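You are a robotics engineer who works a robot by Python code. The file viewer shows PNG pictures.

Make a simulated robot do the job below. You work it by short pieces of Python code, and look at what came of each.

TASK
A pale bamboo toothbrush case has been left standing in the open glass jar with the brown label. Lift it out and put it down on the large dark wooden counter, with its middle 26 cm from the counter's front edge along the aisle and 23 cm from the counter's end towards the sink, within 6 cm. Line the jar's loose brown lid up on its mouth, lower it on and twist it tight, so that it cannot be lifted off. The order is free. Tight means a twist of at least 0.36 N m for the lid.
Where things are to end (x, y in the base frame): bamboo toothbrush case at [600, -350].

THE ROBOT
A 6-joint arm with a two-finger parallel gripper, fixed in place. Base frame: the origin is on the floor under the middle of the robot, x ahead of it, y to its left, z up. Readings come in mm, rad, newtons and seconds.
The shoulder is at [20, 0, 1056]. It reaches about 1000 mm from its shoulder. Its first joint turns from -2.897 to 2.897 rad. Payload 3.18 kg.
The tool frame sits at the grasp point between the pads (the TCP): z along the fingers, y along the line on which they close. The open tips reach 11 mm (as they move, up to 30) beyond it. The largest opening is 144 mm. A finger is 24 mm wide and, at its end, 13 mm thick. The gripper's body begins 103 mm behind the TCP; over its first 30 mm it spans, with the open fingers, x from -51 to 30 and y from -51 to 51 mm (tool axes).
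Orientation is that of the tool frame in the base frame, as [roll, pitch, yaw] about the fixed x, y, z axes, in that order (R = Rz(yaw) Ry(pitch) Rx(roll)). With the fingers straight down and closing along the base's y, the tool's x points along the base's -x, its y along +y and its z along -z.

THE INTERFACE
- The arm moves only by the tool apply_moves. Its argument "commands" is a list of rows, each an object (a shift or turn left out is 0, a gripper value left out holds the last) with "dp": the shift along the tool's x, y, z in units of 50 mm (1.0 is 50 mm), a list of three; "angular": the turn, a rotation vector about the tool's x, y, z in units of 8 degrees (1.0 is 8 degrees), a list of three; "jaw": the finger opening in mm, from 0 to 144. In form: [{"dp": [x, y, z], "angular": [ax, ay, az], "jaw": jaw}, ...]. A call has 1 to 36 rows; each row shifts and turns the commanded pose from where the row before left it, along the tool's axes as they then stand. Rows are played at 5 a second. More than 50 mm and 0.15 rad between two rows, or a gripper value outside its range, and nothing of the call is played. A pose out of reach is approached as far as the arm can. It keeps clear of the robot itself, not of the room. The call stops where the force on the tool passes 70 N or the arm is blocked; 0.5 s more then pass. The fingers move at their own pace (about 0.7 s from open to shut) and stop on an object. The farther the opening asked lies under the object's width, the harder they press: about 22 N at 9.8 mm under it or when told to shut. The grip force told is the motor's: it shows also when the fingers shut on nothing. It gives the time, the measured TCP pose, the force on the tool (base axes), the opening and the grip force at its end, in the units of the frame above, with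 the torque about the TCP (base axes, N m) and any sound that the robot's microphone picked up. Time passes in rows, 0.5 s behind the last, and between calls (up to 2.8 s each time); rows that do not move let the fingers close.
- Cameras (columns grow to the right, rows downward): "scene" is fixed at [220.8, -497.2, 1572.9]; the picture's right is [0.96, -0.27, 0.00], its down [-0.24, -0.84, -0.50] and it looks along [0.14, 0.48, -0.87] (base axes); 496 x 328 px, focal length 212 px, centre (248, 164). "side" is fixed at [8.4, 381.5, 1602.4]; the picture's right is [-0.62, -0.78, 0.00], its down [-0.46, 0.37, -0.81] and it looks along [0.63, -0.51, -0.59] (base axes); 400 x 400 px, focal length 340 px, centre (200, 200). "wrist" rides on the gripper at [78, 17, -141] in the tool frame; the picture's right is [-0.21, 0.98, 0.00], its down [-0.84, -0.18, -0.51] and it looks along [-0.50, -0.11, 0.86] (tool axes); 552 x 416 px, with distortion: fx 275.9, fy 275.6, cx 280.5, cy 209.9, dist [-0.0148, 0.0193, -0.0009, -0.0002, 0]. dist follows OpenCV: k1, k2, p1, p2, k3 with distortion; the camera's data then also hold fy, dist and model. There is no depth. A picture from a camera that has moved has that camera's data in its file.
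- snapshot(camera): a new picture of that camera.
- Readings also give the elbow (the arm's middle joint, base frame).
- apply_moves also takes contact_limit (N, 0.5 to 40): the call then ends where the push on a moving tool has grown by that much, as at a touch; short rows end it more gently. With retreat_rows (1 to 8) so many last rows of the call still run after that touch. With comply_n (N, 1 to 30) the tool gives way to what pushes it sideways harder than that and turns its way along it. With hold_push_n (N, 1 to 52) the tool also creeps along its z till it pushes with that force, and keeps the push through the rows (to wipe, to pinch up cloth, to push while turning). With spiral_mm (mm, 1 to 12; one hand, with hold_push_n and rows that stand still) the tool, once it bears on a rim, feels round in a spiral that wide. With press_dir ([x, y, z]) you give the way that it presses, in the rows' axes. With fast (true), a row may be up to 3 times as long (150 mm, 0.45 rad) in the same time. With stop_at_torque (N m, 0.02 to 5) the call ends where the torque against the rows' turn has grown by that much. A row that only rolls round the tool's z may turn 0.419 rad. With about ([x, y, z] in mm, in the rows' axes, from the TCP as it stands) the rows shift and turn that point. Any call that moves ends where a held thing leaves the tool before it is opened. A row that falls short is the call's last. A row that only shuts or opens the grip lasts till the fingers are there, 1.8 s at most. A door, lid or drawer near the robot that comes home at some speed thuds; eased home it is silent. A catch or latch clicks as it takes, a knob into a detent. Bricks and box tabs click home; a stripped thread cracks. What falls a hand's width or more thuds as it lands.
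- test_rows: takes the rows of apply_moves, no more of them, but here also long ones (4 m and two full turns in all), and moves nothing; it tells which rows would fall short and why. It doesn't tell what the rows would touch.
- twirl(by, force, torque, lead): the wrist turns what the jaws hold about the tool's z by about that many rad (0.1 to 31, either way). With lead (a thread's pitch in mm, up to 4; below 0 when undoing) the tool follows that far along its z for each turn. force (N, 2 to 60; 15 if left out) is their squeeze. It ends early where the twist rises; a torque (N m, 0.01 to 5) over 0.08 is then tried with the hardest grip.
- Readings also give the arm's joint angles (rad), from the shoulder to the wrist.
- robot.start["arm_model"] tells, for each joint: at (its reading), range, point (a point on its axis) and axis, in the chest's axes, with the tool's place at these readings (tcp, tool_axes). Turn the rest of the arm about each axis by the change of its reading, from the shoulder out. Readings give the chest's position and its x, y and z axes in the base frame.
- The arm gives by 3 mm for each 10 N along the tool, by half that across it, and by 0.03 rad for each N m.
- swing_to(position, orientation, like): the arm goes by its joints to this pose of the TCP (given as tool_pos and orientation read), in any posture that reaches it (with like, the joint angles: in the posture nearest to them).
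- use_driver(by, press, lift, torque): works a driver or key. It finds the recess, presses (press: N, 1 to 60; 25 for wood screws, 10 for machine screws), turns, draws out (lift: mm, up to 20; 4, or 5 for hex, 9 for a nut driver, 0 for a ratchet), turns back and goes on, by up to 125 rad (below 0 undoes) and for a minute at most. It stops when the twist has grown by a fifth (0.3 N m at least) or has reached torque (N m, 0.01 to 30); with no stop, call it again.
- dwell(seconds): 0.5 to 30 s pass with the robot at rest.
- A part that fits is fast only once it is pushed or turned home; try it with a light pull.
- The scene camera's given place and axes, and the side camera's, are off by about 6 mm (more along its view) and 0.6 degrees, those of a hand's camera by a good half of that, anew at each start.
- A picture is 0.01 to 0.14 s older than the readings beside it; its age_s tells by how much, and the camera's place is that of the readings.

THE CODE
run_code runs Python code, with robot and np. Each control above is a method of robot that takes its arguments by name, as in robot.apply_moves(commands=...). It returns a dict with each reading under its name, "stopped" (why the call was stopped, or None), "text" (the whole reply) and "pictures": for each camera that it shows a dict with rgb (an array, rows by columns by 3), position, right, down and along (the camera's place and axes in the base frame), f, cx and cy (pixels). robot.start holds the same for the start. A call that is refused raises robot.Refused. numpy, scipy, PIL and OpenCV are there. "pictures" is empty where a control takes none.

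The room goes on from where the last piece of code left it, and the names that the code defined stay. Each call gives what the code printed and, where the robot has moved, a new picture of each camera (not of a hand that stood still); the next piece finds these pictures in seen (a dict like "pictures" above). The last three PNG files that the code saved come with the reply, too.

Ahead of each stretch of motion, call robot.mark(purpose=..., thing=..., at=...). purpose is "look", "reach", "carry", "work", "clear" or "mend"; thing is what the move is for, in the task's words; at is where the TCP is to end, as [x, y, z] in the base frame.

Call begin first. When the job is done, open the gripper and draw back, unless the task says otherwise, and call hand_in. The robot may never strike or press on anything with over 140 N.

Request:
begin()

```text
The code runs in /workdir/runs/start0.
clock: 0.0
tool_pos: [314.4, 48.6, 957.1]
orientation: [3.14, 0.0, 3.141]
wrist_force: [-0.5, 0.0, -0.4]
ft_torque: [-0.01, -0.03, -0.01]
width: 143.6
gripper_force: 0.0
joint angles: [-0.164, 0.023, 0.0, 2.393, 0.0, 0.726, 0.164]
elbow: [62.2, 8.5, 1449.9]
chest position: [0.6, -0.7, 1055.8]
chest axes: [[1.0, 0.0, 0.0], [0.0, 1.0, 0.0], [0.0, 0.0, 1.0]]
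at 0 s; pictures: scene, wrist, side
```

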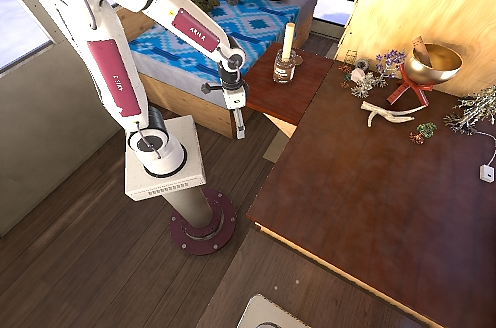

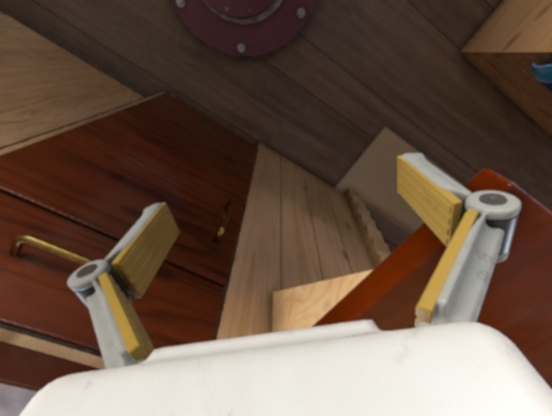

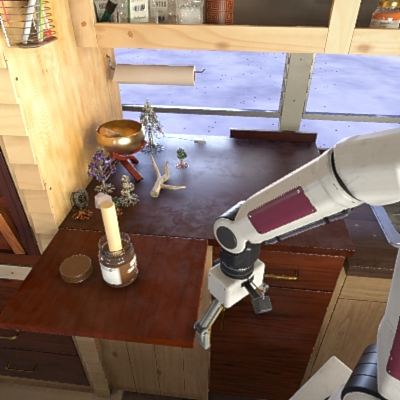

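```python
from PIL import Image
import cv2
print(robot.start.keys())
for k,v in robot.start['pictures'].items():
    print(k,{a:(b if a!='rgb' else b.shape) for a,b in v.items()})
print(robot.start['arm_model'])
print(robot.start['text'])
def up(p,name,box=None,s=3):
    im=Image.fromarray(np.asarray(p['rgb']).astype(np.uint8))
    if box: im=im.crop(box)
    im=im.resize((int(im.width*s),int(im.height*s)),Image.BICUBIC); im.save(name)
P=robot.start['pictures']
up(P['scene'],'scene.png',s=3)
up(P['side'],'side.png',s=3)
```

```text
dict_keys(['stopped', 'text', 'clock', 'tool_pos', 'orientation', 'wrist_force', 'ft_torque', 'width', 'gripper_force', 'joint angles', 'elbow', 'chest position', 'chest axes', 'pictures', 'arm_model'])
scene {'position': array([ 220.8, -497.2, 1572.9]), 'right': array([ 0.9618, -0.2738,  0.    ]), 'down': array([-0.2378, -0.8352, -0.4958]), 'along': array([ 0.1357,  0.4769, -0.8684]), 'f': 212.1, 'cx': 248.0, 'cy': 164.0, 'age_s': 0.085, 'rgb': (328, 496, 3)}
wrist {'position': array([ 237.3,   64.9, 1097.7]), 'right': array([ 2.085e-01,  9.781e-01, -2.000e-04]), 'down': array([ 0.8428, -0.1796,  0.5074]), 'along': array([ 0.4963, -0.106 , -0.8617]), 'f': 275.9, 'cx': 280.5, 'cy': 209.9, 'fy': 275.6, 'dist': array([-0.0148,  0.0193, -0.0009, -0.0002,  0.    ]), 'model': 'radial', 'age_s': 0.047, 'rgb': (416, 552, 3)}
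side {'position': array([   8.4,  381.5, 1602.4]), 'right': array([-0.6245, -0.7811,  0.    ]), 'down': array([-0.4579,  0.3661, -0.8102]), 'along': array([ 0.6328, -0.5059, -0.5862]), 'f': 339.6, 'cx': 200.0, 'cy': 200.0, 'age_s': 0.112, 'rgb': (400, 400, 3)}
{'at': [-0.16319, 0.02217, 0.0, 2.3932, 0.0, 0.72606, 0.16319], 'range': [[-2.86234, 2.86234], [-1.46608, 2.05949], [0.0, 0.0], [0.03491, 2.56563], [-2.86234, 2.86234], [-2.00713, 0.95993], [-3.00197, 3.00197]], 'point': [[20.0, 0.0, -168.4], [20.0, 0.0, 0.0], [22.6, 0.4, 118.0], [66.4, 7.6, 392.5], [165.2, 23.9, 337.4], [315.1, 48.6, 166.3], [315.1, 48.6, 96.3]], 'axis': [[0.0, 0.0, -1.0], [-0.1625, 0.9867, 0.0], [0.0, 0.0, 0.0], [-0.1625, 0.9867, 0.0], [0.6552, 0.1079, -0.7477], [-0.1625, 0.9867, 0.0], [0.0001, 0.0, -1.0]], 'slides': [False, False, False, False, False, False, False], 'tcp': [315.1, 48.6, -99.7], 'tool_axes': [[-1.0, 0.0, -0.0001], [0.0, 1.0, 0.0], [0.0001, 0.0, -1.0]]}
clock: 0.0
tool_pos: [314.4, 48.6, 957.1]
orientation: [3.14, 0.0, 3.141]
wrist_force: [-0.5, 0.0, -0.4]
ft_torque: [-0.01, -0.03, -0.01]
width: 143.6
gripper_force: 0.0
joint angles: [-0.164, 0.023, 0.0, 2.393, 0.0, 0.726, 0.164]
elbow: [62.2, 8.5, 1449.9]
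chest position: [0.6, -0.7, 1055.8]
chest axes: [[1.0, 0.0, 0.0], [0.0, 1.0, 0.0], [0.0, 0.0, 1.0]]
at 0 s; pictures: scene.png, side.png
```

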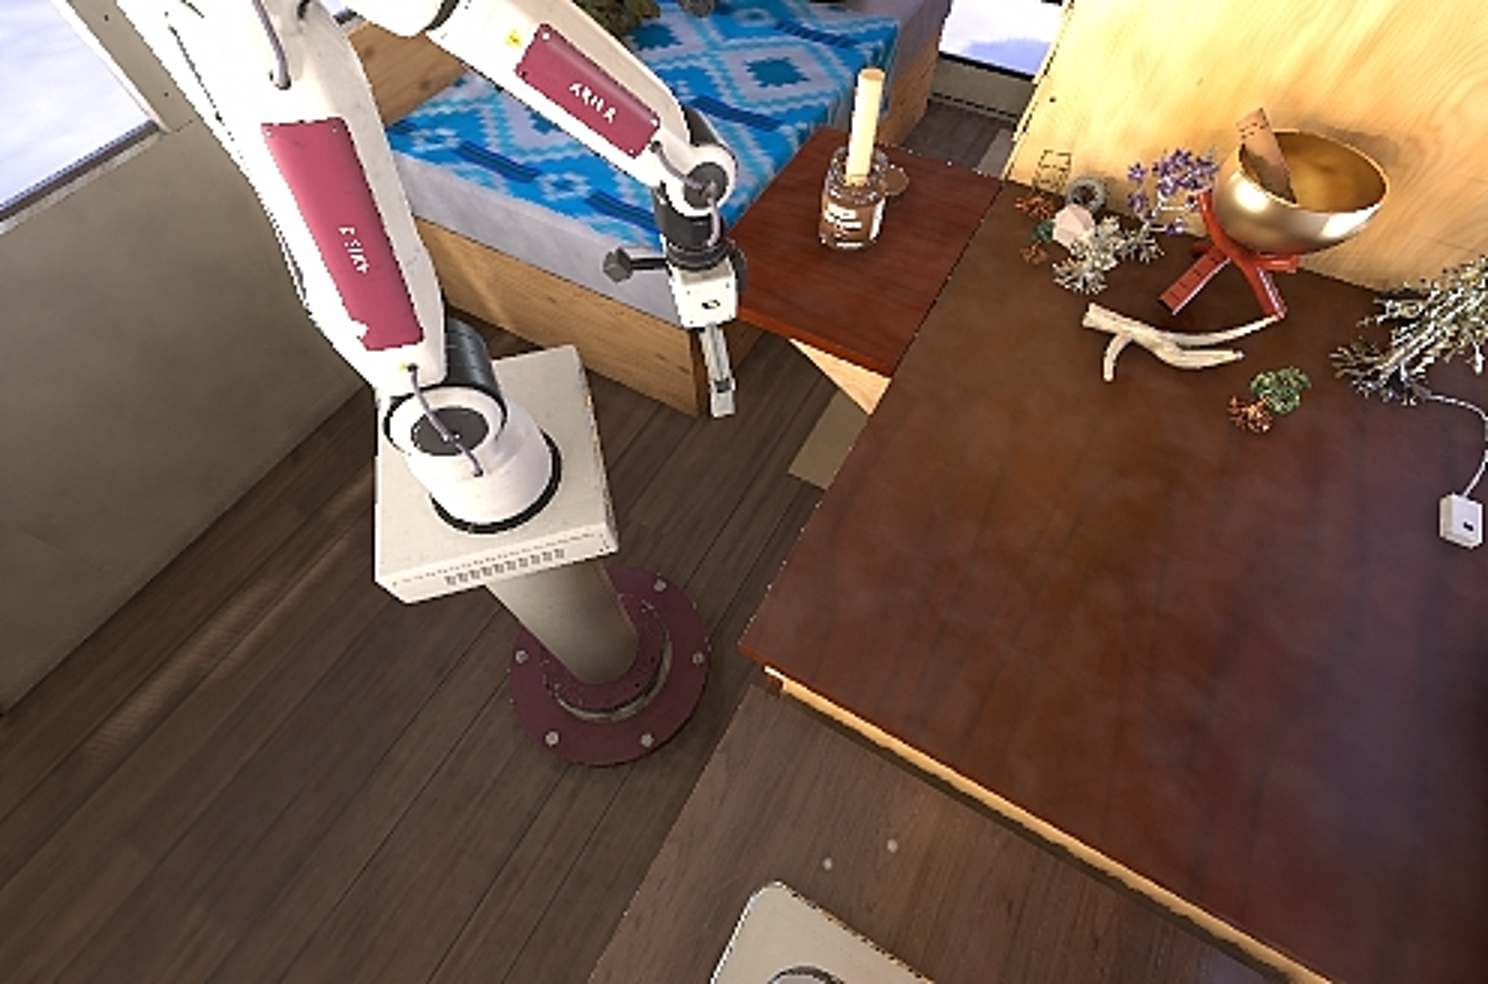

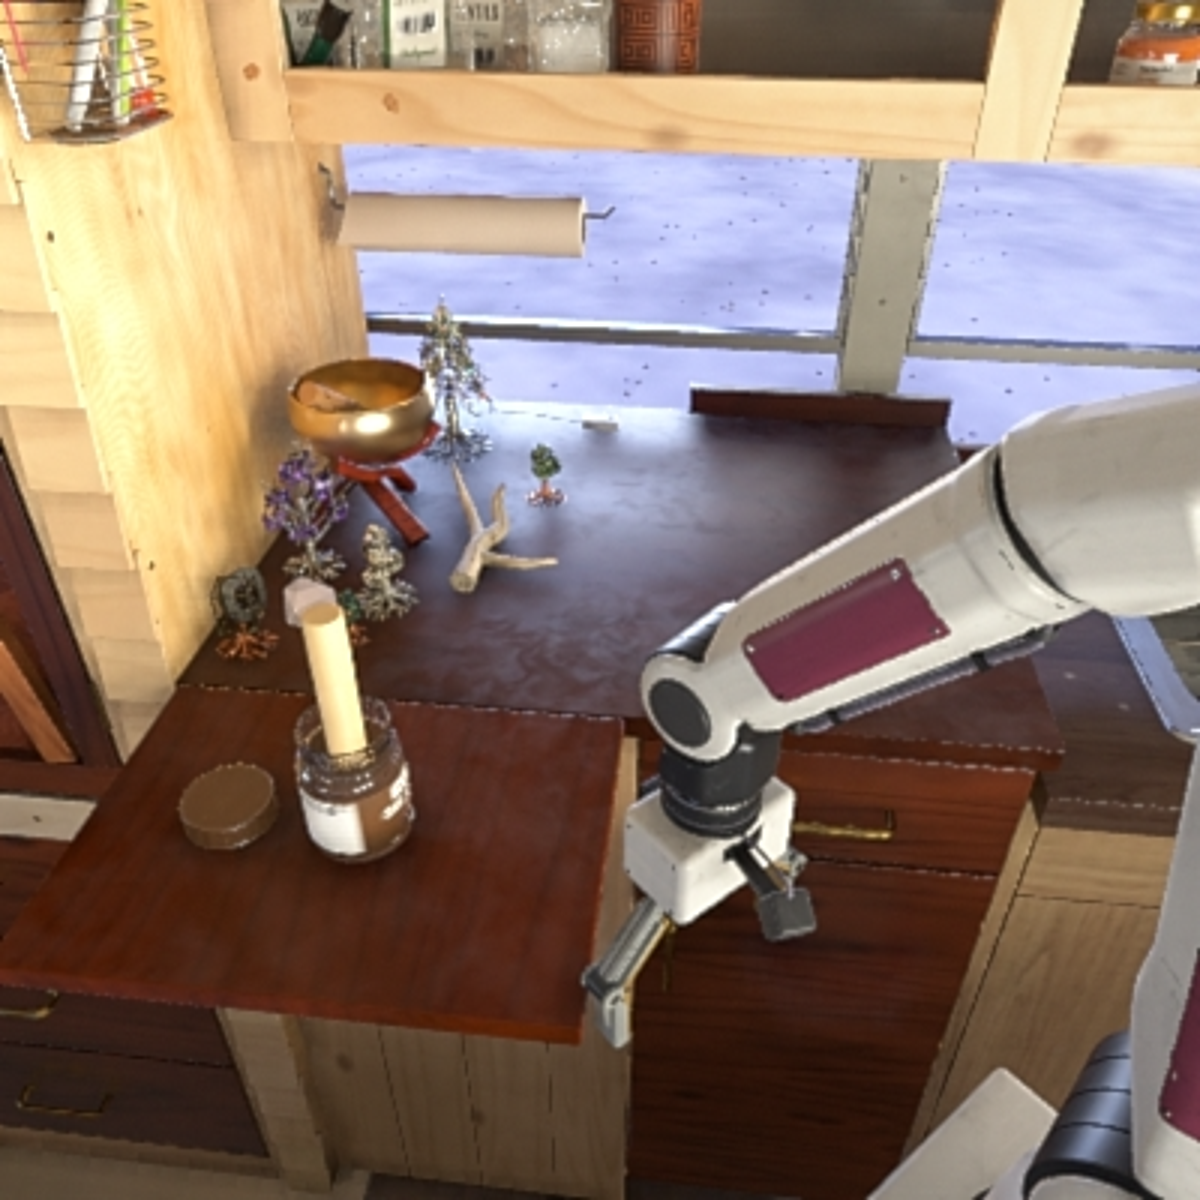

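```python
from PIL import ImageDraw
def zoom(p,name,box,s=10,grid=10,marks=None):
    im=Image.fromarray(np.asarray(p['rgb']).astype(np.uint8)).crop(box)
    im=im.resize((int(im.width*s),int(im.height*s)),Image.BICUBIC)
    d=ImageDraw.Draw(im)
    if grid:
        for x in range((box[0]//grid+1)*grid,box[2],grid):
            X=(x-box[0])*s; d.line([(X,0),(X,10)],fill=(0,255,0)); d.text((X+2,10),str(x),fill=(0,255,0))
            for y in range((box[1]//grid+1)*grid,box[3],grid):
                Y=(y-box[1])*s; d.point([(X,Y),(X+1,Y),(X,Y+1),(X+1,Y+1)],fill=(0,255,0))
        for y in range((box[1]//grid+1)*grid,box[3],grid):
            Y=(y-box[1])*s; d.line([(0,Y),(10,Y)],fill=(0,255,0)); d.text((12,Y-4),str(y),fill=(0,255,0))
    if marks is not None:
        for m,col in marks:
            for (u,v) in np.atleast_2d(m):
                X=(u-box[0])*s;Y=(v-box[1])*s
                d.ellipse([X-1,Y-1,X+1,Y+1],fill=col)
    im.save(name)
# average several stills for lower noise
def avg(cam,n=6):
    ps=[robot.snapshot(camera=cam)['pictures'][cam] for i in range(n)]
    p=dict(ps[-1]); p['rgb']=np.mean([np.asarray(q['rgb']).astype(float) for q in ps],0); return p
S0=avg('scene'); D0=avg('side')
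zoom(S0,'a.png',(240,10,340,130),s=9)
zoom(D0,'b.png',(50,190,160,300),s=10)
```

```text
at 0 s; pictures: a.png, b.png
```

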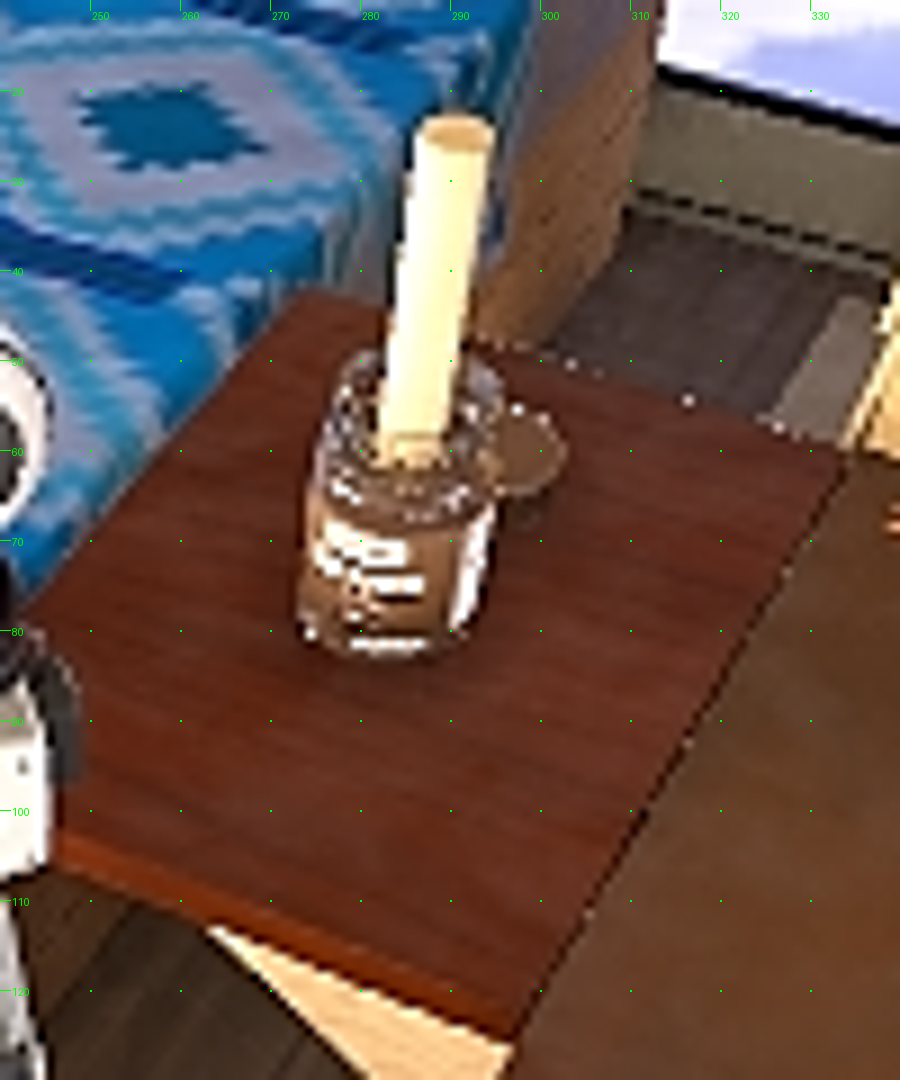

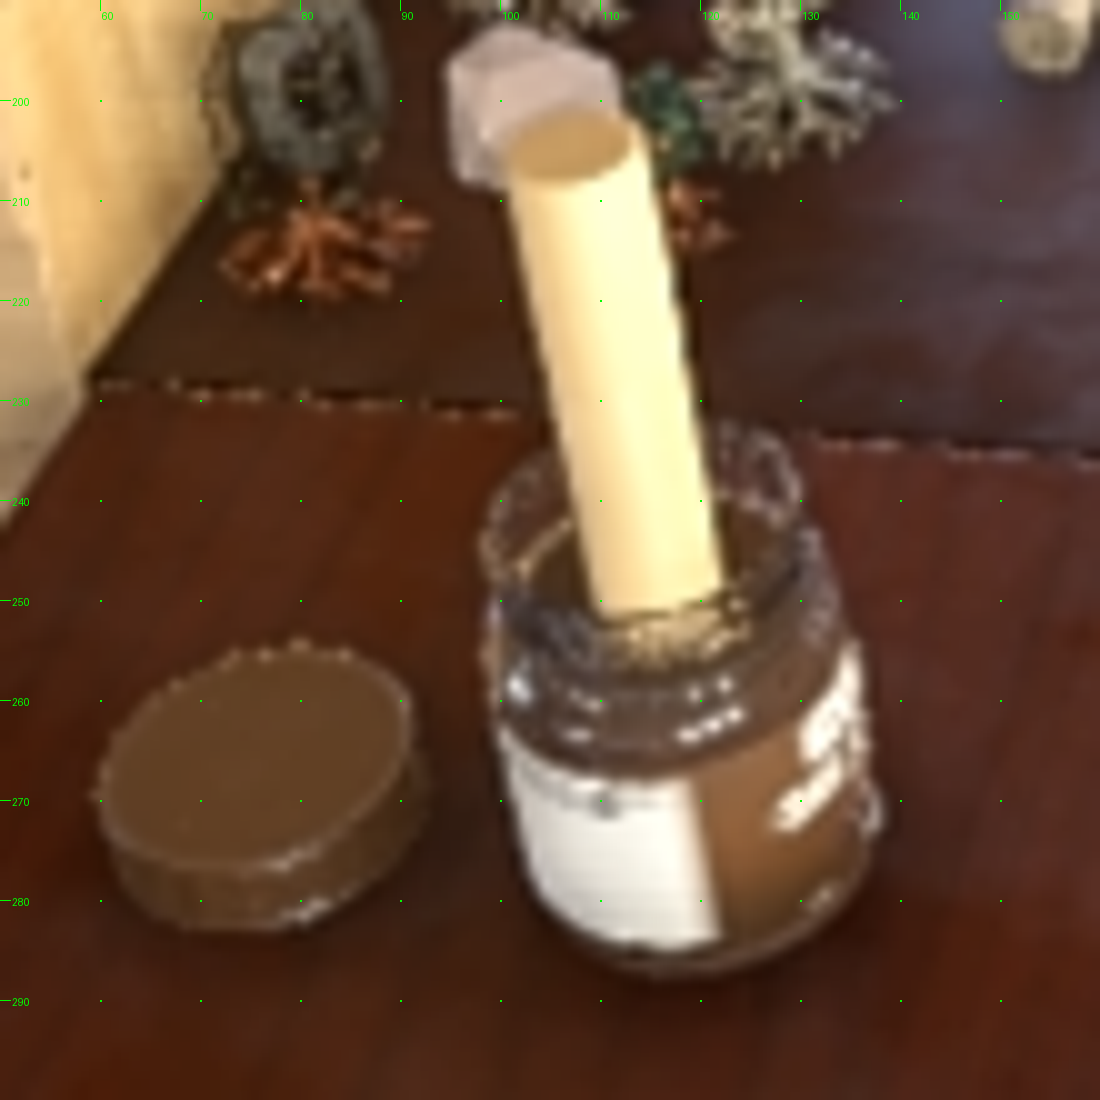

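```python
def ray(p,u,v):
    fx=p['f']; fy=p.get('fy',fx)
    if 'dist' in p:
        K=np.array([[fx,0,p['cx']],[0,fy,p['cy']],[0,0,1.]])
        x,y=cv2.undistortPoints(np.array([[[u,v]]],float),K,np.array(p['dist'],float))[0,0]
    else: x,y=(u-p['cx'])/fx,(v-p['cy'])/fy
    d=x*np.array(p['right'])+y*np.array(p['down'])+np.array(p['along'])
    return np.array(p['position'],float),d/np.linalg.norm(d)
def proj(p,X):
    X=np.atleast_2d(X)-np.array(p['position'])
    z=X@np.array(p['along']); x=X@np.array(p['right'])/z; y=X@np.array(p['down'])/z
    if 'dist' in p:
        k1,k2,p1,p2,k3=p['dist']; r2=x*x+y*y; g=1+k1*r2+k2*r2**2+k3*r2**3
        x,y=x*g+2*p1*x*y+p2*(r2+2*x*x), y*g+p1*(r2+2*y*y)+2*p2*x*y
    return np.stack([p['cx']+p['f']*x,p['cy']+p.get('fy',p['f'])*y],1)
def tri(*obs):
    A=np.zeros((3,3));b=np.zeros(3);rs=[]
    for p,u,v in obs:
        o,d=ray(p,u,v);M=np.eye(3)-np.outer(d,d);A+=M;b+=M@o;rs.append((o,M))
    X=np.linalg.solve(A,b)
    return X.round(1),[round(float(np.linalg.norm(M@(X-o))),1) for o,M in rs]
def onz(p,u,v,z):
    o,d=ray(p,u,v); return o+d*(z-o[2])/d[2]
np.set_printoptions(suppress=True,precision=3,linewidth=150)
print('case top',tri((S0,290.6,24.8),(D0,106.9,204.5)))
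print('lid top',tri((S0,295.0,59.8),(D0,75.4,265.8)))
print('counter corner sink',tri((S0,738/3,646/3),(D0,1063/3,751/3)))
print('side table/counter corner',tri((S0,297.5,123.5),(D0,622/3,718/3)))
print('side table/counter wall corner',tri((S0,334,60),(D0,58.8,228.3)))
W0=P['wrist']
print('antler tip',tri((S0,1108/3,378/3),(D0,555/3,561/3)))
print('white box',tri((S0,1463/3,516/3),(D0,600/3,421/3)))
print('table near corner',tri((W0,484,170),(D0,580/3,1030/3)))
zoom(S0,'a.png',(230,90,400,260),s=6)
zoom(D0,'b.png',(0,200,400,400),s=3.5,grid=20)
```

```text
case top (array([ 560.4,  183.4, 1190.9]), [1.2, 1.2])
lid top (array([645. , 260.5, 996.6]), [4.4, 4.4])
counter corner sink (array([ 259.6, -331.1,  978.3]), [2.8, 2.8])
side table/counter corner (array([529.8, -59.1, 979.3]), [2.0, 2.0])
side table/counter wall corner (array([828.1, 237.5, 978.2]), [2.5, 2.5])
antler tip (array([ 755.5, -151.1,  995.3]), [3.7, 3.7])
white box (array([1003.2, -409.7,  991.9]), [7.3, 7.3])
table near corner (array([312.8, 153.3, 970.2]), [3.0, 3.0])
at 0 s; pictures: a.png, b.png
```

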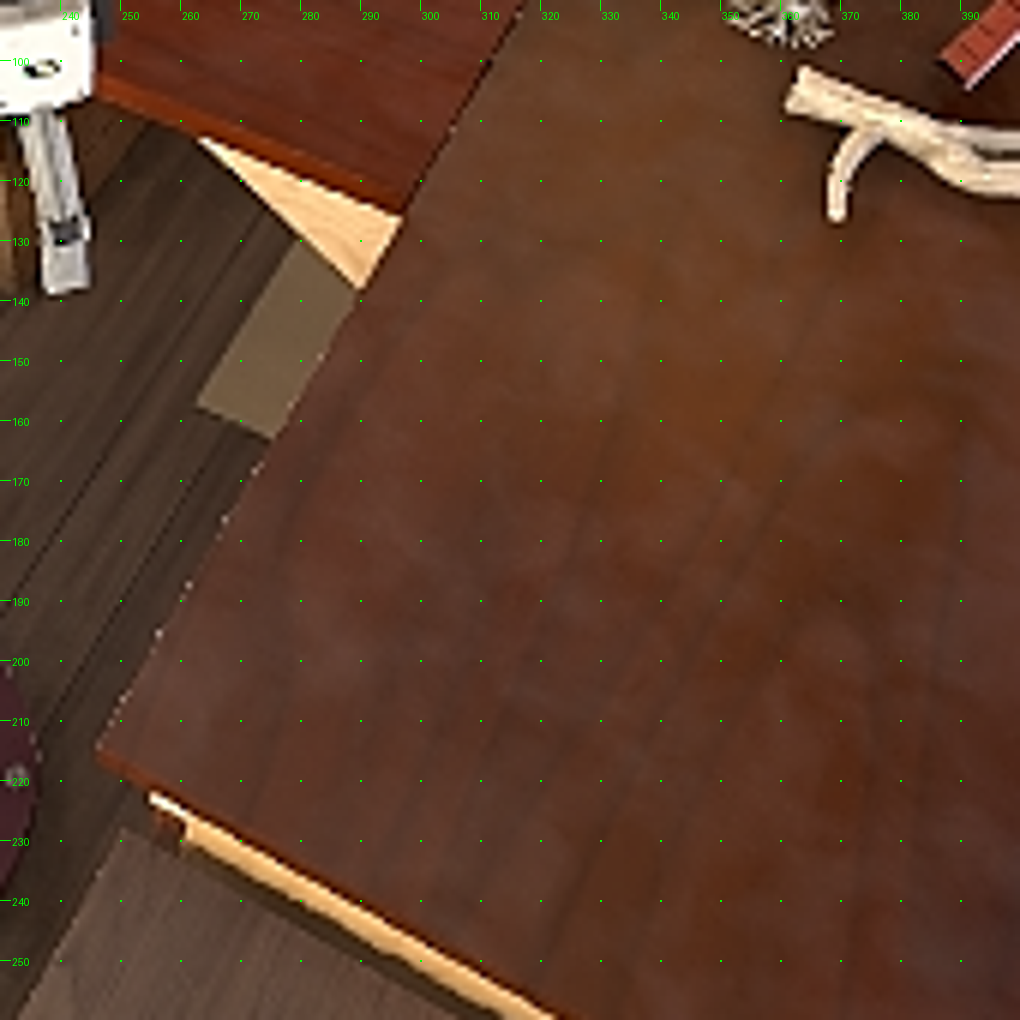

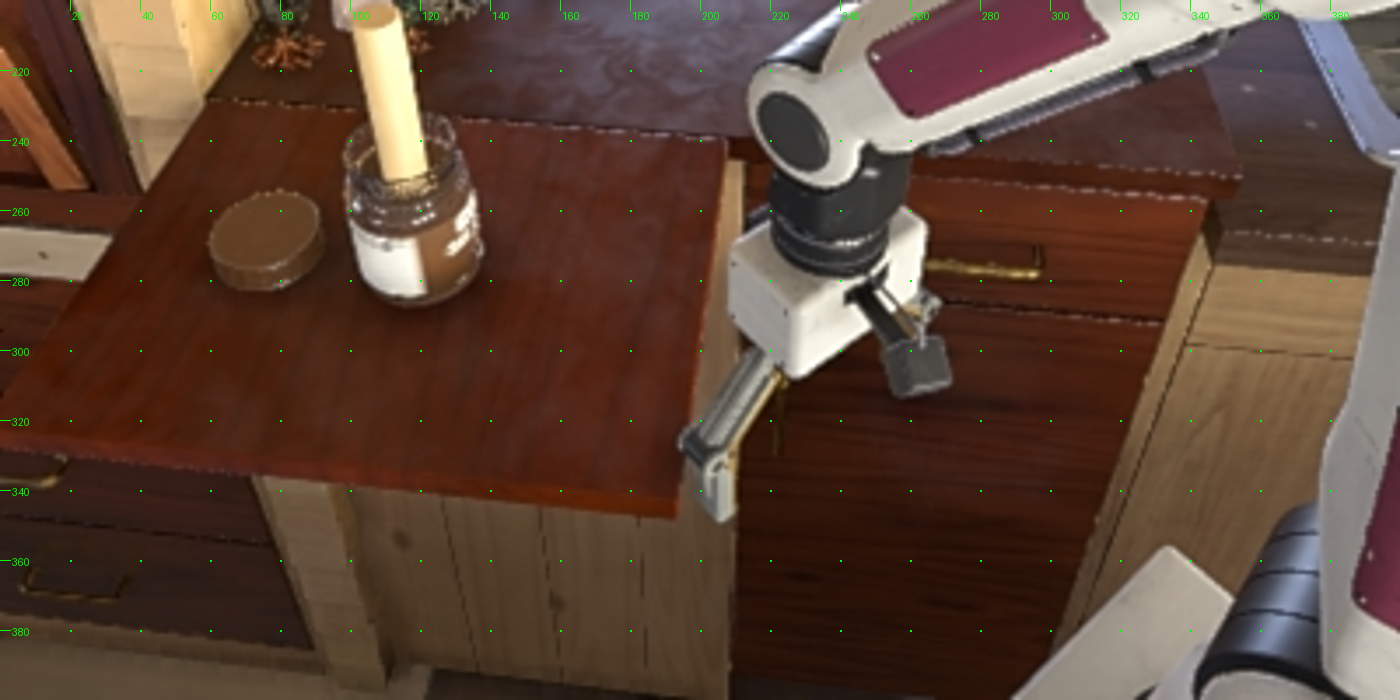

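```python
from scipy.optimize import least_squares
from scipy.spatial.transform import Rotation as Rot, Slerp
def circ(c,r,n=90):
    t=np.linspace(0,2*np.pi,n,endpoint=False)
    return np.array(c)+r*np.stack([np.cos(t),np.sin(t),0*t],1)
print('near corner',onz(D0,193.5,342.5,978),onz(W0,484,170,978),onz(W0,312,326,978),onz(S0,246,102,978))
for z in (985,1000,1030,1060,1070):
    print(z,onz(D0,114.3,242.2,z),onz(S0,286,54.3,z))
print('jar mouth',tri((D0,114.3,242.2),(S0,286,54.0)))
print('lid',onz(D0,75.4,265.8,997))
jc=[560,183]
lidc=onz(D0,75.4,265.8,997)
def marks(p):
    return [(proj(p,circ([560.4,183.4,1191],13.5,30)),(255,0,0)),(proj(p,circ([560.4,183.4,1070],13.5,30)),(255,0,0)),
      (proj(p,circ(jc+[1070],36)),(0,255,255)),(proj(p,circ(jc+[980],42)),(0,255,0)),
      (proj(p,circ(lidc,38)),(255,0,255)),(proj(p,circ([lidc[0],lidc[1],978],38)),(255,255,0))]
zoom(S0,'a.png',(240,10,340,130),s=9,marks=marks(S0))
zoom(D0,'b.png',(50,190,160,300),s=10,marks=marks(D0))
up(W0,'c.png',s=2)
```

```text
near corner [313.54  154.081 978.   ] [304.956 147.214 978.   ] [399.379  51.978 978.   ] [382.086  97.826 978.   ]
985 [667.702 144.84  985.   ] [634.858 328.803 985.   ]
1000 [ 651.684  150.59  1000.   ] [ 624.294  307.728 1000.   ]
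1030 [ 619.648  162.09  1030.   ] [ 603.165  265.578 1030.   ]
1060 [ 587.612  173.589 1060.   ] [ 582.036  223.428 1060.   ]
1070 [ 576.933  177.422 1070.   ] [ 574.993  209.378 1070.   ]
jar mouth (array([ 560.8,  184. , 1087.7]), [2.0, 2.0])
lid [638.26 260.63 997.  ]
at 0 s; pictures: a.png, b.png, c.png
```

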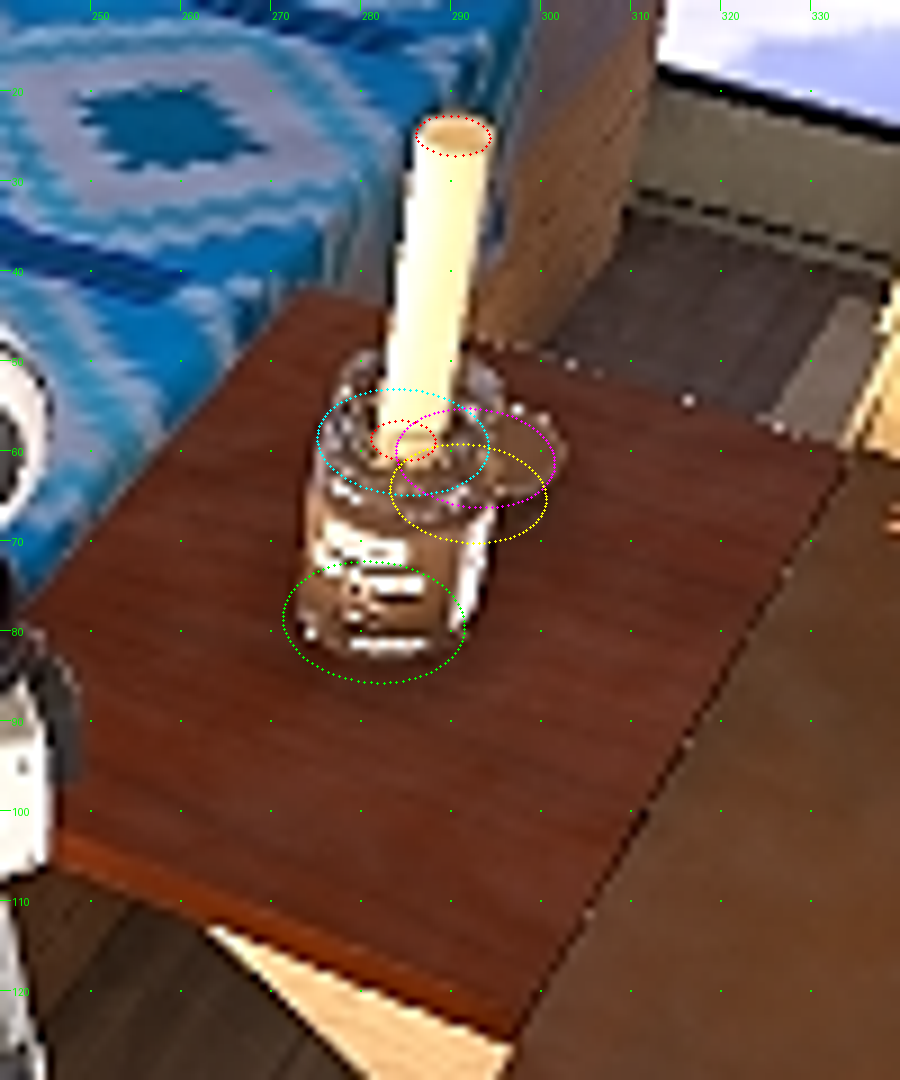

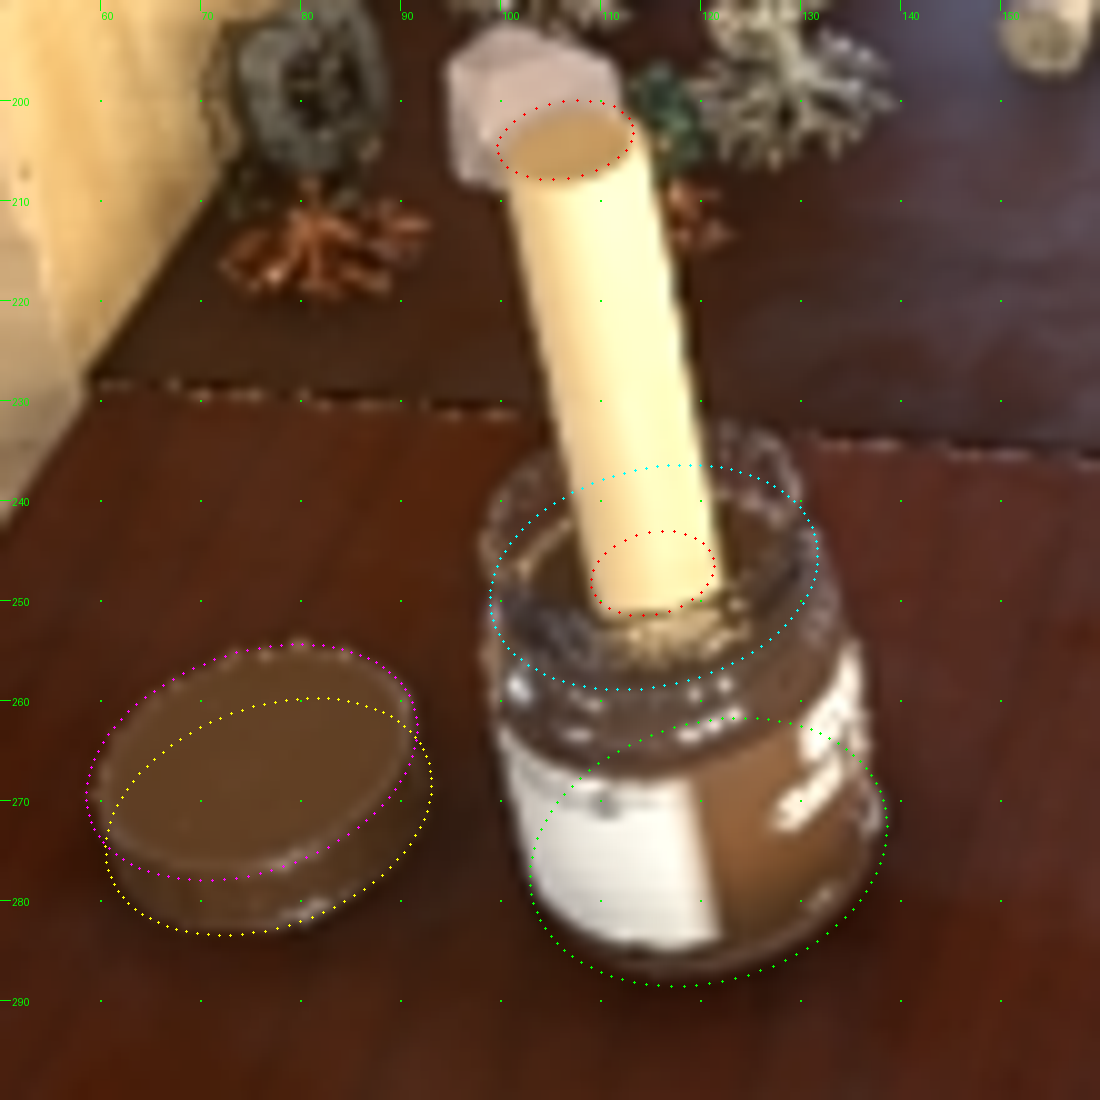

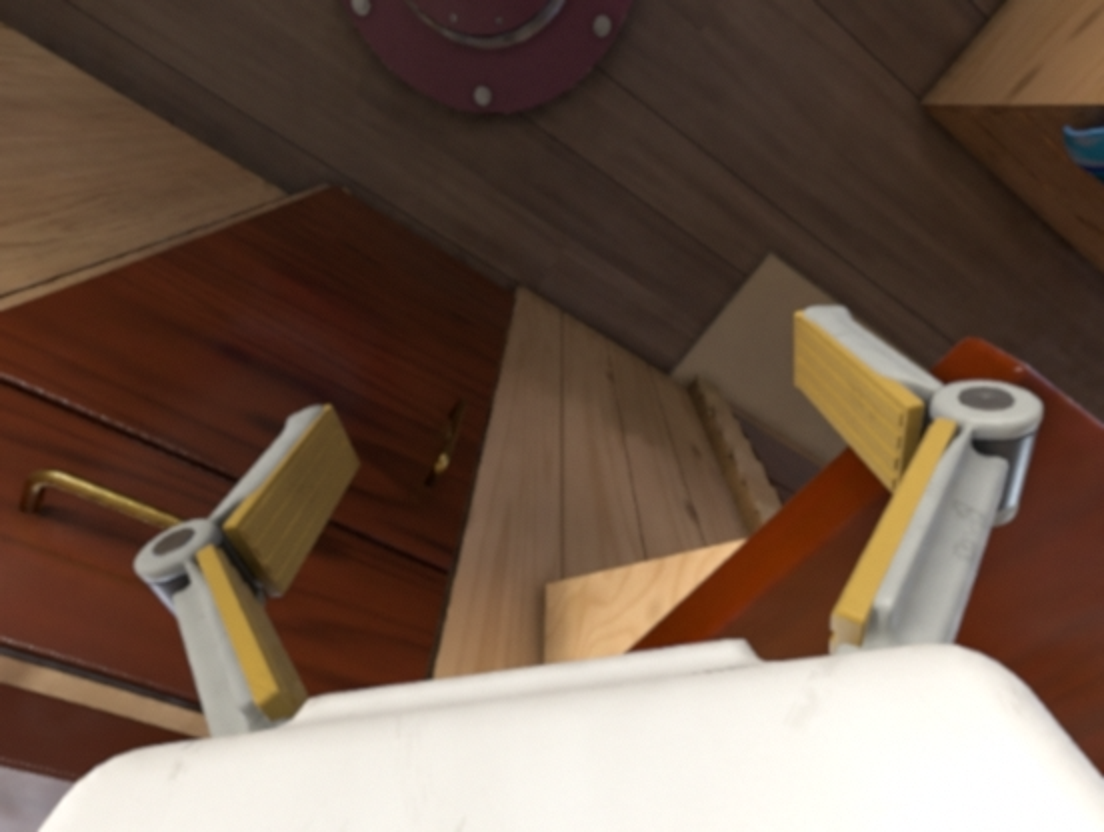

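```python
AM=robot.start['arm_model']; CH=np.array([0,0,1056.])
q_at=np.array(AM['at']); RNG=np.array(AM['range'])
def fk(q,full=False):
    R=np.eye(3); t=np.zeros(3); pts=[]
    for i in range(7):
        a=np.array(AM['axis'][i],float); p=np.array(AM['point'][i],float)
        pts.append(R@p+t+CH)
        if np.linalg.norm(a)<.5: continue
        Ri=Rot.from_rotvec(a/np.linalg.norm(a)*(q[i]-q_at[i])).as_matrix()
        t=t+R@(p-Ri@p); R=R@Ri
    X=R@np.array(AM['tcp'])+t+CH; RR=R@np.array(AM['tool_axes']).T
    return (X,RR,pts) if full else (X,RR)
IDX=[0,1,3,4,5,6]
def ik(p,R,q0):
    def f(x):
        q=np.zeros(7);q[IDX]=x; X,RR=fk(q)
        return np.r_[(X-p)/300,Rot.from_matrix(RR@R.T).as_rotvec(),1e-4*(x-np.array(q0)[IDX])]
    s=least_squares(f,np.array(q0)[IDX],method='lm'); q=np.zeros(7);q[IDX]=s.x
    return q,np.linalg.norm(s.fun[:6])
def Rof(r): return Rot.from_euler('xyz',r['orientation']).as_matrix()
Rz=lambda a:Rot.from_euler('z',a).as_matrix()
Ry=lambda a:Rot.from_euler('y',a).as_matrix()
Rx=lambda a:Rot.from_euler('x',a).as_matrix()
RD=np.diag([-1.,1,-1]); rad=np.radians
def Rlean(az,tilt): return Rz(az)@Ry(-tilt)@RD   # fingers point towards azimuth az, tilted from straight down
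def row(p0,R0,p1,R1,jaw=None):
    r={'dp':(R0.T@(np.array(p1)-p0)/50).tolist(),'angular':(np.degrees(Rot.from_matrix(R0.T@R1).as_rotvec())/8).tolist()}
    if jaw is not None: r['jaw']=float(jaw)
    return r
last=robot.start
p0=np.array(last['tool_pos']);R0=Rof(last);q0=np.array(last['joint angles'])
print(fk(q0))
for name,p in (('jar',[561,184,1100]),('lid',[638,261,1008])):
    az=np.arctan2(p[1],p[0]-20)
    for t in (0,10,15,20,30):
        print(name,t,ik(np.array(p),Rlean(az,rad(t)),q0))
    r=robot.test_rows(commands=[row(p0,R0,p,Rlean(az,0))]); print(r['text'])
```

```text
(array([315.092,  48.844, 956.102]), array([[-1., -0., -0.],
       [ 0.,  1., -0.],
       [ 0., -0., -1.]]))
jar 0 (array([-0.328,  0.533,  0.   ,  1.179,  0.   ,  1.43 , -0.   ]), np.float64(4.5472900414925535e-08))
jar 10 (array([-0.328,  0.402,  0.   ,  1.404,  0.   ,  1.161, -0.   ]), np.float64(2.9629476313024278e-08))
jar 15 (array([-0.328,  0.344,  0.   ,  1.508,  0.   ,  1.028, -0.   ]), np.float64(2.3586726570469464e-08))
jar 20 (array([-0.328,  0.291,  0.   ,  1.607,  0.   ,  0.894, -0.   ]), np.float64(1.8294656893903604e-08))
jar 30 (array([-0.328,  0.201,  0.   ,  1.794,  0.   ,  0.623, -0.   ]), np.float64(9.649894908394659e-09))
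would fall short: row 1 (row 1: joint 5 at its end (1 is at the shoulder); short by 193.0 mm and 0.209 rad; no clear posture reaches the last pose from here; it does with the tool turned by [-0.489, -0.175, 0.0] rad about the base axes)
lid 0 (array([-0.4  ,  0.901,  0.   ,  0.772,  0.   ,  1.469, -0.   ]), np.float64(9.92728752936339e-08))
lid 10 (array([-0.4  ,  0.728,  0.   ,  1.117,  0.   ,  1.122, -0.   ]), np.float64(4.8156358104327625e-08))
lid 15 (array([-0.4  ,  0.663,  0.   ,  1.252,  0.   ,  0.965, -0.   ]), np.float64(3.625180410149179e-08))
lid 20 (array([-0.4  ,  0.608,  0.   ,  1.374,  0.   ,  0.811, -0.   ]), np.float64(2.7325291771246257e-08))
lid 30 (array([-0.4  ,  0.522,  0.   ,  1.587,  0.   ,  0.509, -0.   ]), np.float64(1.4753498800632861e-08))
would fall short: row 1 (row 1: joint 5 at its end (1 is at the shoulder); short by 193.0 mm and 0.209 rad; no clear posture reaches the last pose from here; it does with the tool turned by [0.105, -0.244, 0.0] rad about the base axes)
at 0 s; pictures: scene, wrist, side
```

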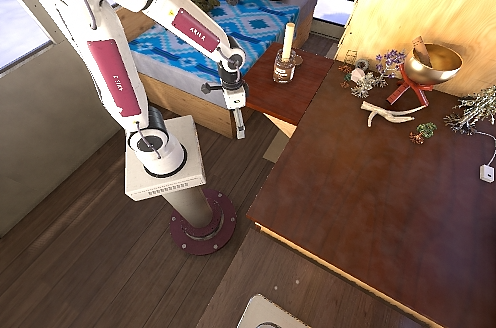

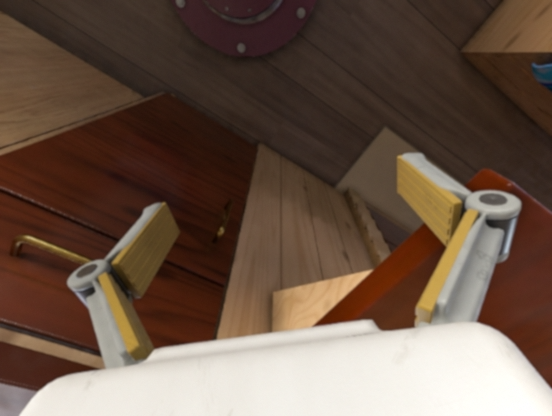

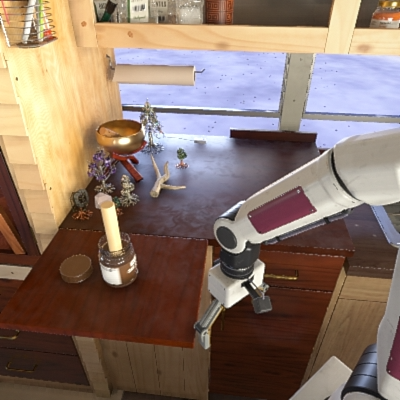

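```python
def wrap(a): return (a+np.pi)%(2*np.pi)-np.pi
def both(p,R,q0=None):
    if q0 is None: q0=np.array([-np.arctan2(p[1],p[0]-20),0.4,0,1.4,0,1.0,0])
    q,e=ik(np.array(p,float),R,q0); q=wrap(q)
    q2=q.copy(); q2[4]=wrap(q[4]+np.pi); q2[5]=-q[5]; q2[6]=wrap(q[6]+np.pi)
    if q[5]<0: q,q2=q2,q
    return q,q2,e
def margin(q): return min((q-RNG[:,0])[IDX].min(),(RNG[:,1]-q)[IDX].min())
for name,p in (('jar',[561,184,1100]),('lid',[638,261,1008])):
  az=np.arctan2(p[1],p[0]-20)
  print(name)
  for t in (5,10,15,20,25,30,35,40,45,50,60,75):
    s=''
    for a in range(-180,181,10):
        qa,qb,e=both(p,Rlean(az+rad(a),rad(t)))
        c='x' if e>1e-3 else ('B' if margin(qa)>0 and margin(qb)>0 else 'n' if margin(qa)>0 else 'f' if margin(qb)>0 else '.')
        s+=('|' if a%90==0 else '')+c
    print('%2d'%t,s)
print('vertical radius limit')
for z in (1010,1050,1100):
    print(z,[(r,round(both([20+r,0,z],RD)[0][5],2)) for r in (250,280,300,330,360,400,450)])
```

```text
jar
 5 |.........|.........|.........|.........|.
10 |.........|.........|.........|.........|.
15 |.........|.........|.........|.........|.
20 |.......ff|ffffff.nn|nnn.fffff|fff......|.
25 |xxx..ffff|ffffffBnn|nnnBfffff|fffff..xx|x
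30 |xxxx..fff|fffffBBBn|nnBBBffff|ffff..xxx|x
35 |xxxxx.fff|fffffBBBn|nnBBBffff|ffff.xxxx|x
40 |xxxxxx.ff|fffffBBBB|nBBBBffff|fff.xxxxx|x
45 |xxxxxx.ff|ffffBBBBB|nBBBBBfff|fff.xxxxx|x
50 |xxxxxx.ff|fffffBBBB|nBBBBffff|fff.xxxxx|x
60 |xxxxxxx.f|fffffBBBB|fBBBBffff|ff.xxxxxx|x
75 |xxxxxxx.f|fffffffBB|fBBffffff|ff.xxxxxx|x
lid
 5 |.........|.........|.........|.........|.
10 |xxxxx....|.........|.........|.....xxxx|x
15 |xxxxxxx..|.........|.........|...xxxxxx|x
20 |xxxxxxxxf|ffffffnnn|nnnnfffff|ffxxxxxxx|x
25 |xxxxxxxxf|fffffBBnn|nnnBBffff|ffxxxxxxx|x
30 |xxxxxxxxf|ffffBBBBn|nnBBBBfff|ffxxxxxxx|x
35 |xxxxxxxxf|ffffBBBBB|nBBBBBfff|ffxxxxxxx|x
40 |xxxxxxxxx|ffffBBBBB|nBBBBBfff|fxxxxxxxx|x
45 |xxxxxxxxx|ffffBBBBB|nBBBBBfff|fxxxxxxxx|x
50 |xxxxxxxxx|ffffBBBBB|fBBBBBfff|fxxxxxxxx|x
60 |xxxxxxxxx|fffffBBBB|fBBBBffff|fxxxxxxxx|x
75 |xxxxxxxxx|fffffffBB|fBBffffff|fxxxxxxxx|x
vertical radius limit
1010 [(250, np.float64(0.92)), (280, np.float64(0.91)), (300, np.float64(0.91)), (330, np.float64(0.92)), (360, np.float64(0.93)), (400, np.float64(0.96)), (450, np.float64(1.01))]
1050 [(250, np.float64(1.06)), (280, np.float64(1.05)), (300, np.float64(1.05)), (330, np.float64(1.05)), (360, np.float64(1.06)), (400, np.float64(1.08)), (450, np.float64(1.12))]
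1100 [(250, np.float64(1.23)), (280, np.float64(1.21)), (300, np.float64(1.21)), (330, np.float64(1.2)), (360, np.float64(1.21)), (400, np.float64(1.22)), (450, np.float64(1.26))]
at 0 s; pictures: none, as the robot has not moved
```

```python
from scipy.interpolate import BSpline
def curve(ctrl,deg=3):
    ctrl=np.array(ctrl,float); n=len(ctrl); k=min(deg,n-1)
    t=np.r_[[0]*k,np.linspace(0,1,n-k+1),[1]*k]; return BSpline(t,ctrl,k)
def ang_of(R):   # azimuth, tilt, roll with R = Rz(az) Ry(-tilt) Rx(roll) RD
    a,b,c=Rot.from_matrix(R@RD.T).as_euler('ZYX'); return [a,-b,c]
def R_of_ang(a): return Rz(a[0])@Ry(-a[1])@Rx(a[2])@RD
def state(r=None):
    r=r or last; return np.r_[r['tool_pos'],ang_of(Rof(r))]
def plan(ctrl,jaw=None,vmax=38,wmax=0.11,ramp=3,deg=3,nmin=2):
    c=curve(ctrl,deg); u=np.linspace(0,1,600); X=c(u)
    ds=np.maximum(np.linalg.norm(np.diff(X[:,:3],axis=0),axis=1)/vmax,np.linalg.norm(np.diff(X[:,3:6],axis=0),axis=1)/wmax)
    s=np.r_[0,np.cumsum(ds)]
    n=nmin
    while True:
        i=np.arange(n); v=np.minimum(1,np.minimum(i+.6,n-1-i+.6)/ramp)
        if v.sum()>=s[-1]: break
        n+=1
    si=np.r_[0,np.cumsum(v)]/v.sum()*s[-1]; Y=c(np.interp(si,s,u))
    rows=[]
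    for k in range(n):
        j=None if jaw is None else (jaw(si[k+1]/s[-1]) if callable(jaw) else jaw)
        rows.append(row(Y[k,:3],R_of_ang(Y[k,3:]),Y[k+1,:3],R_of_ang(Y[k+1,3:]),j))
    return rows,Y
def check(Y,q=None,show=True):
    q=np.array(last['joint angles']) if q is None else q
    for y in Y:
        q,e=ik(y[:3],R_of_ang(y[3:]),q)
        if show: print(y[:3].round(0),np.degrees(y[3:]).round(1),q[IDX].round(2),'m %.2f'%margin(q),'' if e<1e-3 else 'FAIL')
    return q
case=np.array([560.6,183.6]); azc=np.arctan2(case[1],case[0]-20); TC=rad(44)
ur=np.array([np.cos(azc),np.sin(azc),0])
pre=np.r_[case,1185]-95*ur
s0=state(); print(s0)
rows,Y=plan([s0,[306,38,1020,0.02,rad(5),0],[345,70,1130,0.2,rad(27),0],np.r_[pre,azc,TC,0]],jaw=lambda f:144 if f<0.4 else 74)
check(Y); print(len(rows),robot.test_rows(commands=rows)['text'])
for p in ([560,183,1165],[560,183,1300],[600,-350,1300],[600,-350,1160]):
    print(p,both(p,Rlean(np.arctan2(p[1],p[0]-20),TC))[0])
```

```text
[314.4    48.6   957.1    -0.001  -0.      0.002]
[314.  49. 957.] [-0.  -0.   0.1] [-0.16  0.02  2.39  0.    0.73  0.16] m 0.17 
[314.  48. 964.] [0.1 0.6 0.1] [-0.16 -0.    2.39 -0.    0.74  0.16] m 0.17 
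[314.  47. 983.] [0.8 2.6 0.1] [-0.16 -0.06  2.39 -0.01  0.77  0.15] m 0.18 
[ 318.   49. 1013.] [2.4 6.7 0. ] [-0.18 -0.15  2.37 -0.02  0.8   0.15] m 0.16 
[ 328.   56. 1045.] [ 4.7 12.1  0. ] [-0.2  -0.22  2.34 -0.03  0.81  0.14] m 0.15 
[ 342.   65. 1073.] [ 7.  17.4  0. ] [-0.23 -0.27  2.31 -0.04  0.8   0.13] m 0.16 
[ 359.   78. 1100.] [ 9.4 22.7  0. ] [-0.25 -0.3   2.28 -0.05  0.77  0.11] m 0.19 
[ 380.   92. 1123.] [11.7 28.   0. ] [-0.27 -0.3   2.24 -0.05  0.72  0.1 ] m 0.24 
[ 403.  108. 1144.] [13.9 32.9  0. ] [-0.29 -0.29  2.2  -0.04  0.66  0.08] m 0.30 
[ 428.  125. 1162.] [15.9 37.5  0. ] [-0.31 -0.27  2.16 -0.03  0.59  0.05] m 0.37 
[ 451.  140. 1175.] [17.5 41.2  0. ] [-0.32 -0.23  2.13 -0.02  0.53  0.02] m 0.43 
[ 465.  149. 1183.] [18.4 43.2  0. ] [-0.33 -0.21  2.11 -0.    0.49  0.01] m 0.46 
[ 471.  153. 1185.] [18.8 44.   0. ] [-0.33 -0.2   2.1   0.    0.47 -0.  ] m 0.47 
12 every row is in reach
[560, 183, 1165] [-0.327  0.053  0.     1.902  0.     0.419 -0.   ]
[560, 183, 1300] [-0.327  0.028  0.     1.528  0.     0.817 -0.   ]
[600, -350, 1300] [ 0.543  0.326  0.     1.135  0.     0.913 -0.   ]
[600, -350, 1160] [ 0.543  0.321  0.     1.559  0.     0.494 -0.   ]
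at 0 s; pictures: scene, wrist, side
```

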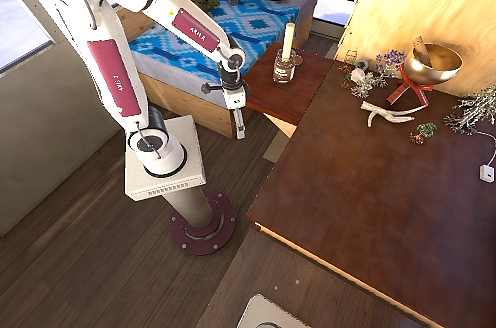

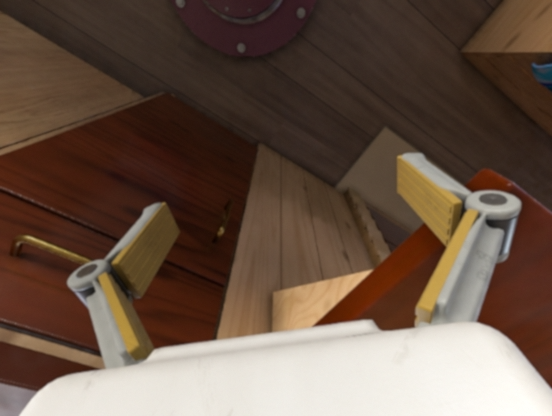

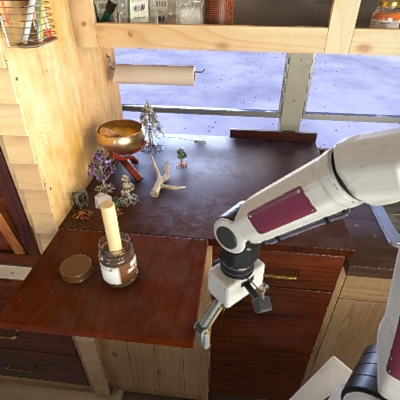

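```python
LOG=[]
def go(rows,**kw):
    global last
    r=robot.apply_moves(commands=rows,**kw); last=r; LOG.append(r); print(r['text']); return r
TC=rad(45)
rows,Y=plan([s0,[298,30,1020,0.02,rad(5),0],[345,70,1130,0.2,rad(27),0],np.r_[pre,azc,TC,0]],jaw=74)
check(Y,show=False)
robot.mark(purpose='reach',thing='bamboo toothbrush case',at=pre.round(0).tolist())
r=go(rows); print(Y[-1],state())
W1=avg('wrist'); L1=last
zoom(W1,'c.png',(0,0,552,416),s=2.5,grid=50,marks=[(proj(W1,circ([560.4,183.4,1191],13.5,30)),(255,0,0)),(proj(W1,circ([560.8,184,1088],34)),(0,255,255)),(proj(W1,circ(lidc,36)),(255,0,255))])
```

```text
clock: 3.0
tool_pos: [471.7, 153.8, 1185.3]
orientation: [-3.139, 0.781, -2.811]
wrist_force: [0.0, -0.5, -0.6]
ft_torque: [0.05, -0.01, -0.01]
width: 73.9
gripper_force: 0.0
joint angles: [-0.332, -0.199, 0.0, 2.11, -0.014, 0.449, 0.014]
elbow: [-16.5, -10.3, 1447.3]
joints allow a turn about the tool's z of: [2.967, -2.967]
chest position: [0.6, -0.7, 1055.8]
chest axes: [[1.0, 0.0, 0.0], [0.0, 1.0, 0.0], [0.0, 0.0, 1.0]]
[ 470.646  153.05  1185.       0.327    0.785    0.   ] [ 471.7    153.8   1185.3      0.331    0.781   -0.003]
at 3 s; pictures: scene, wrist, side, c.png
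```

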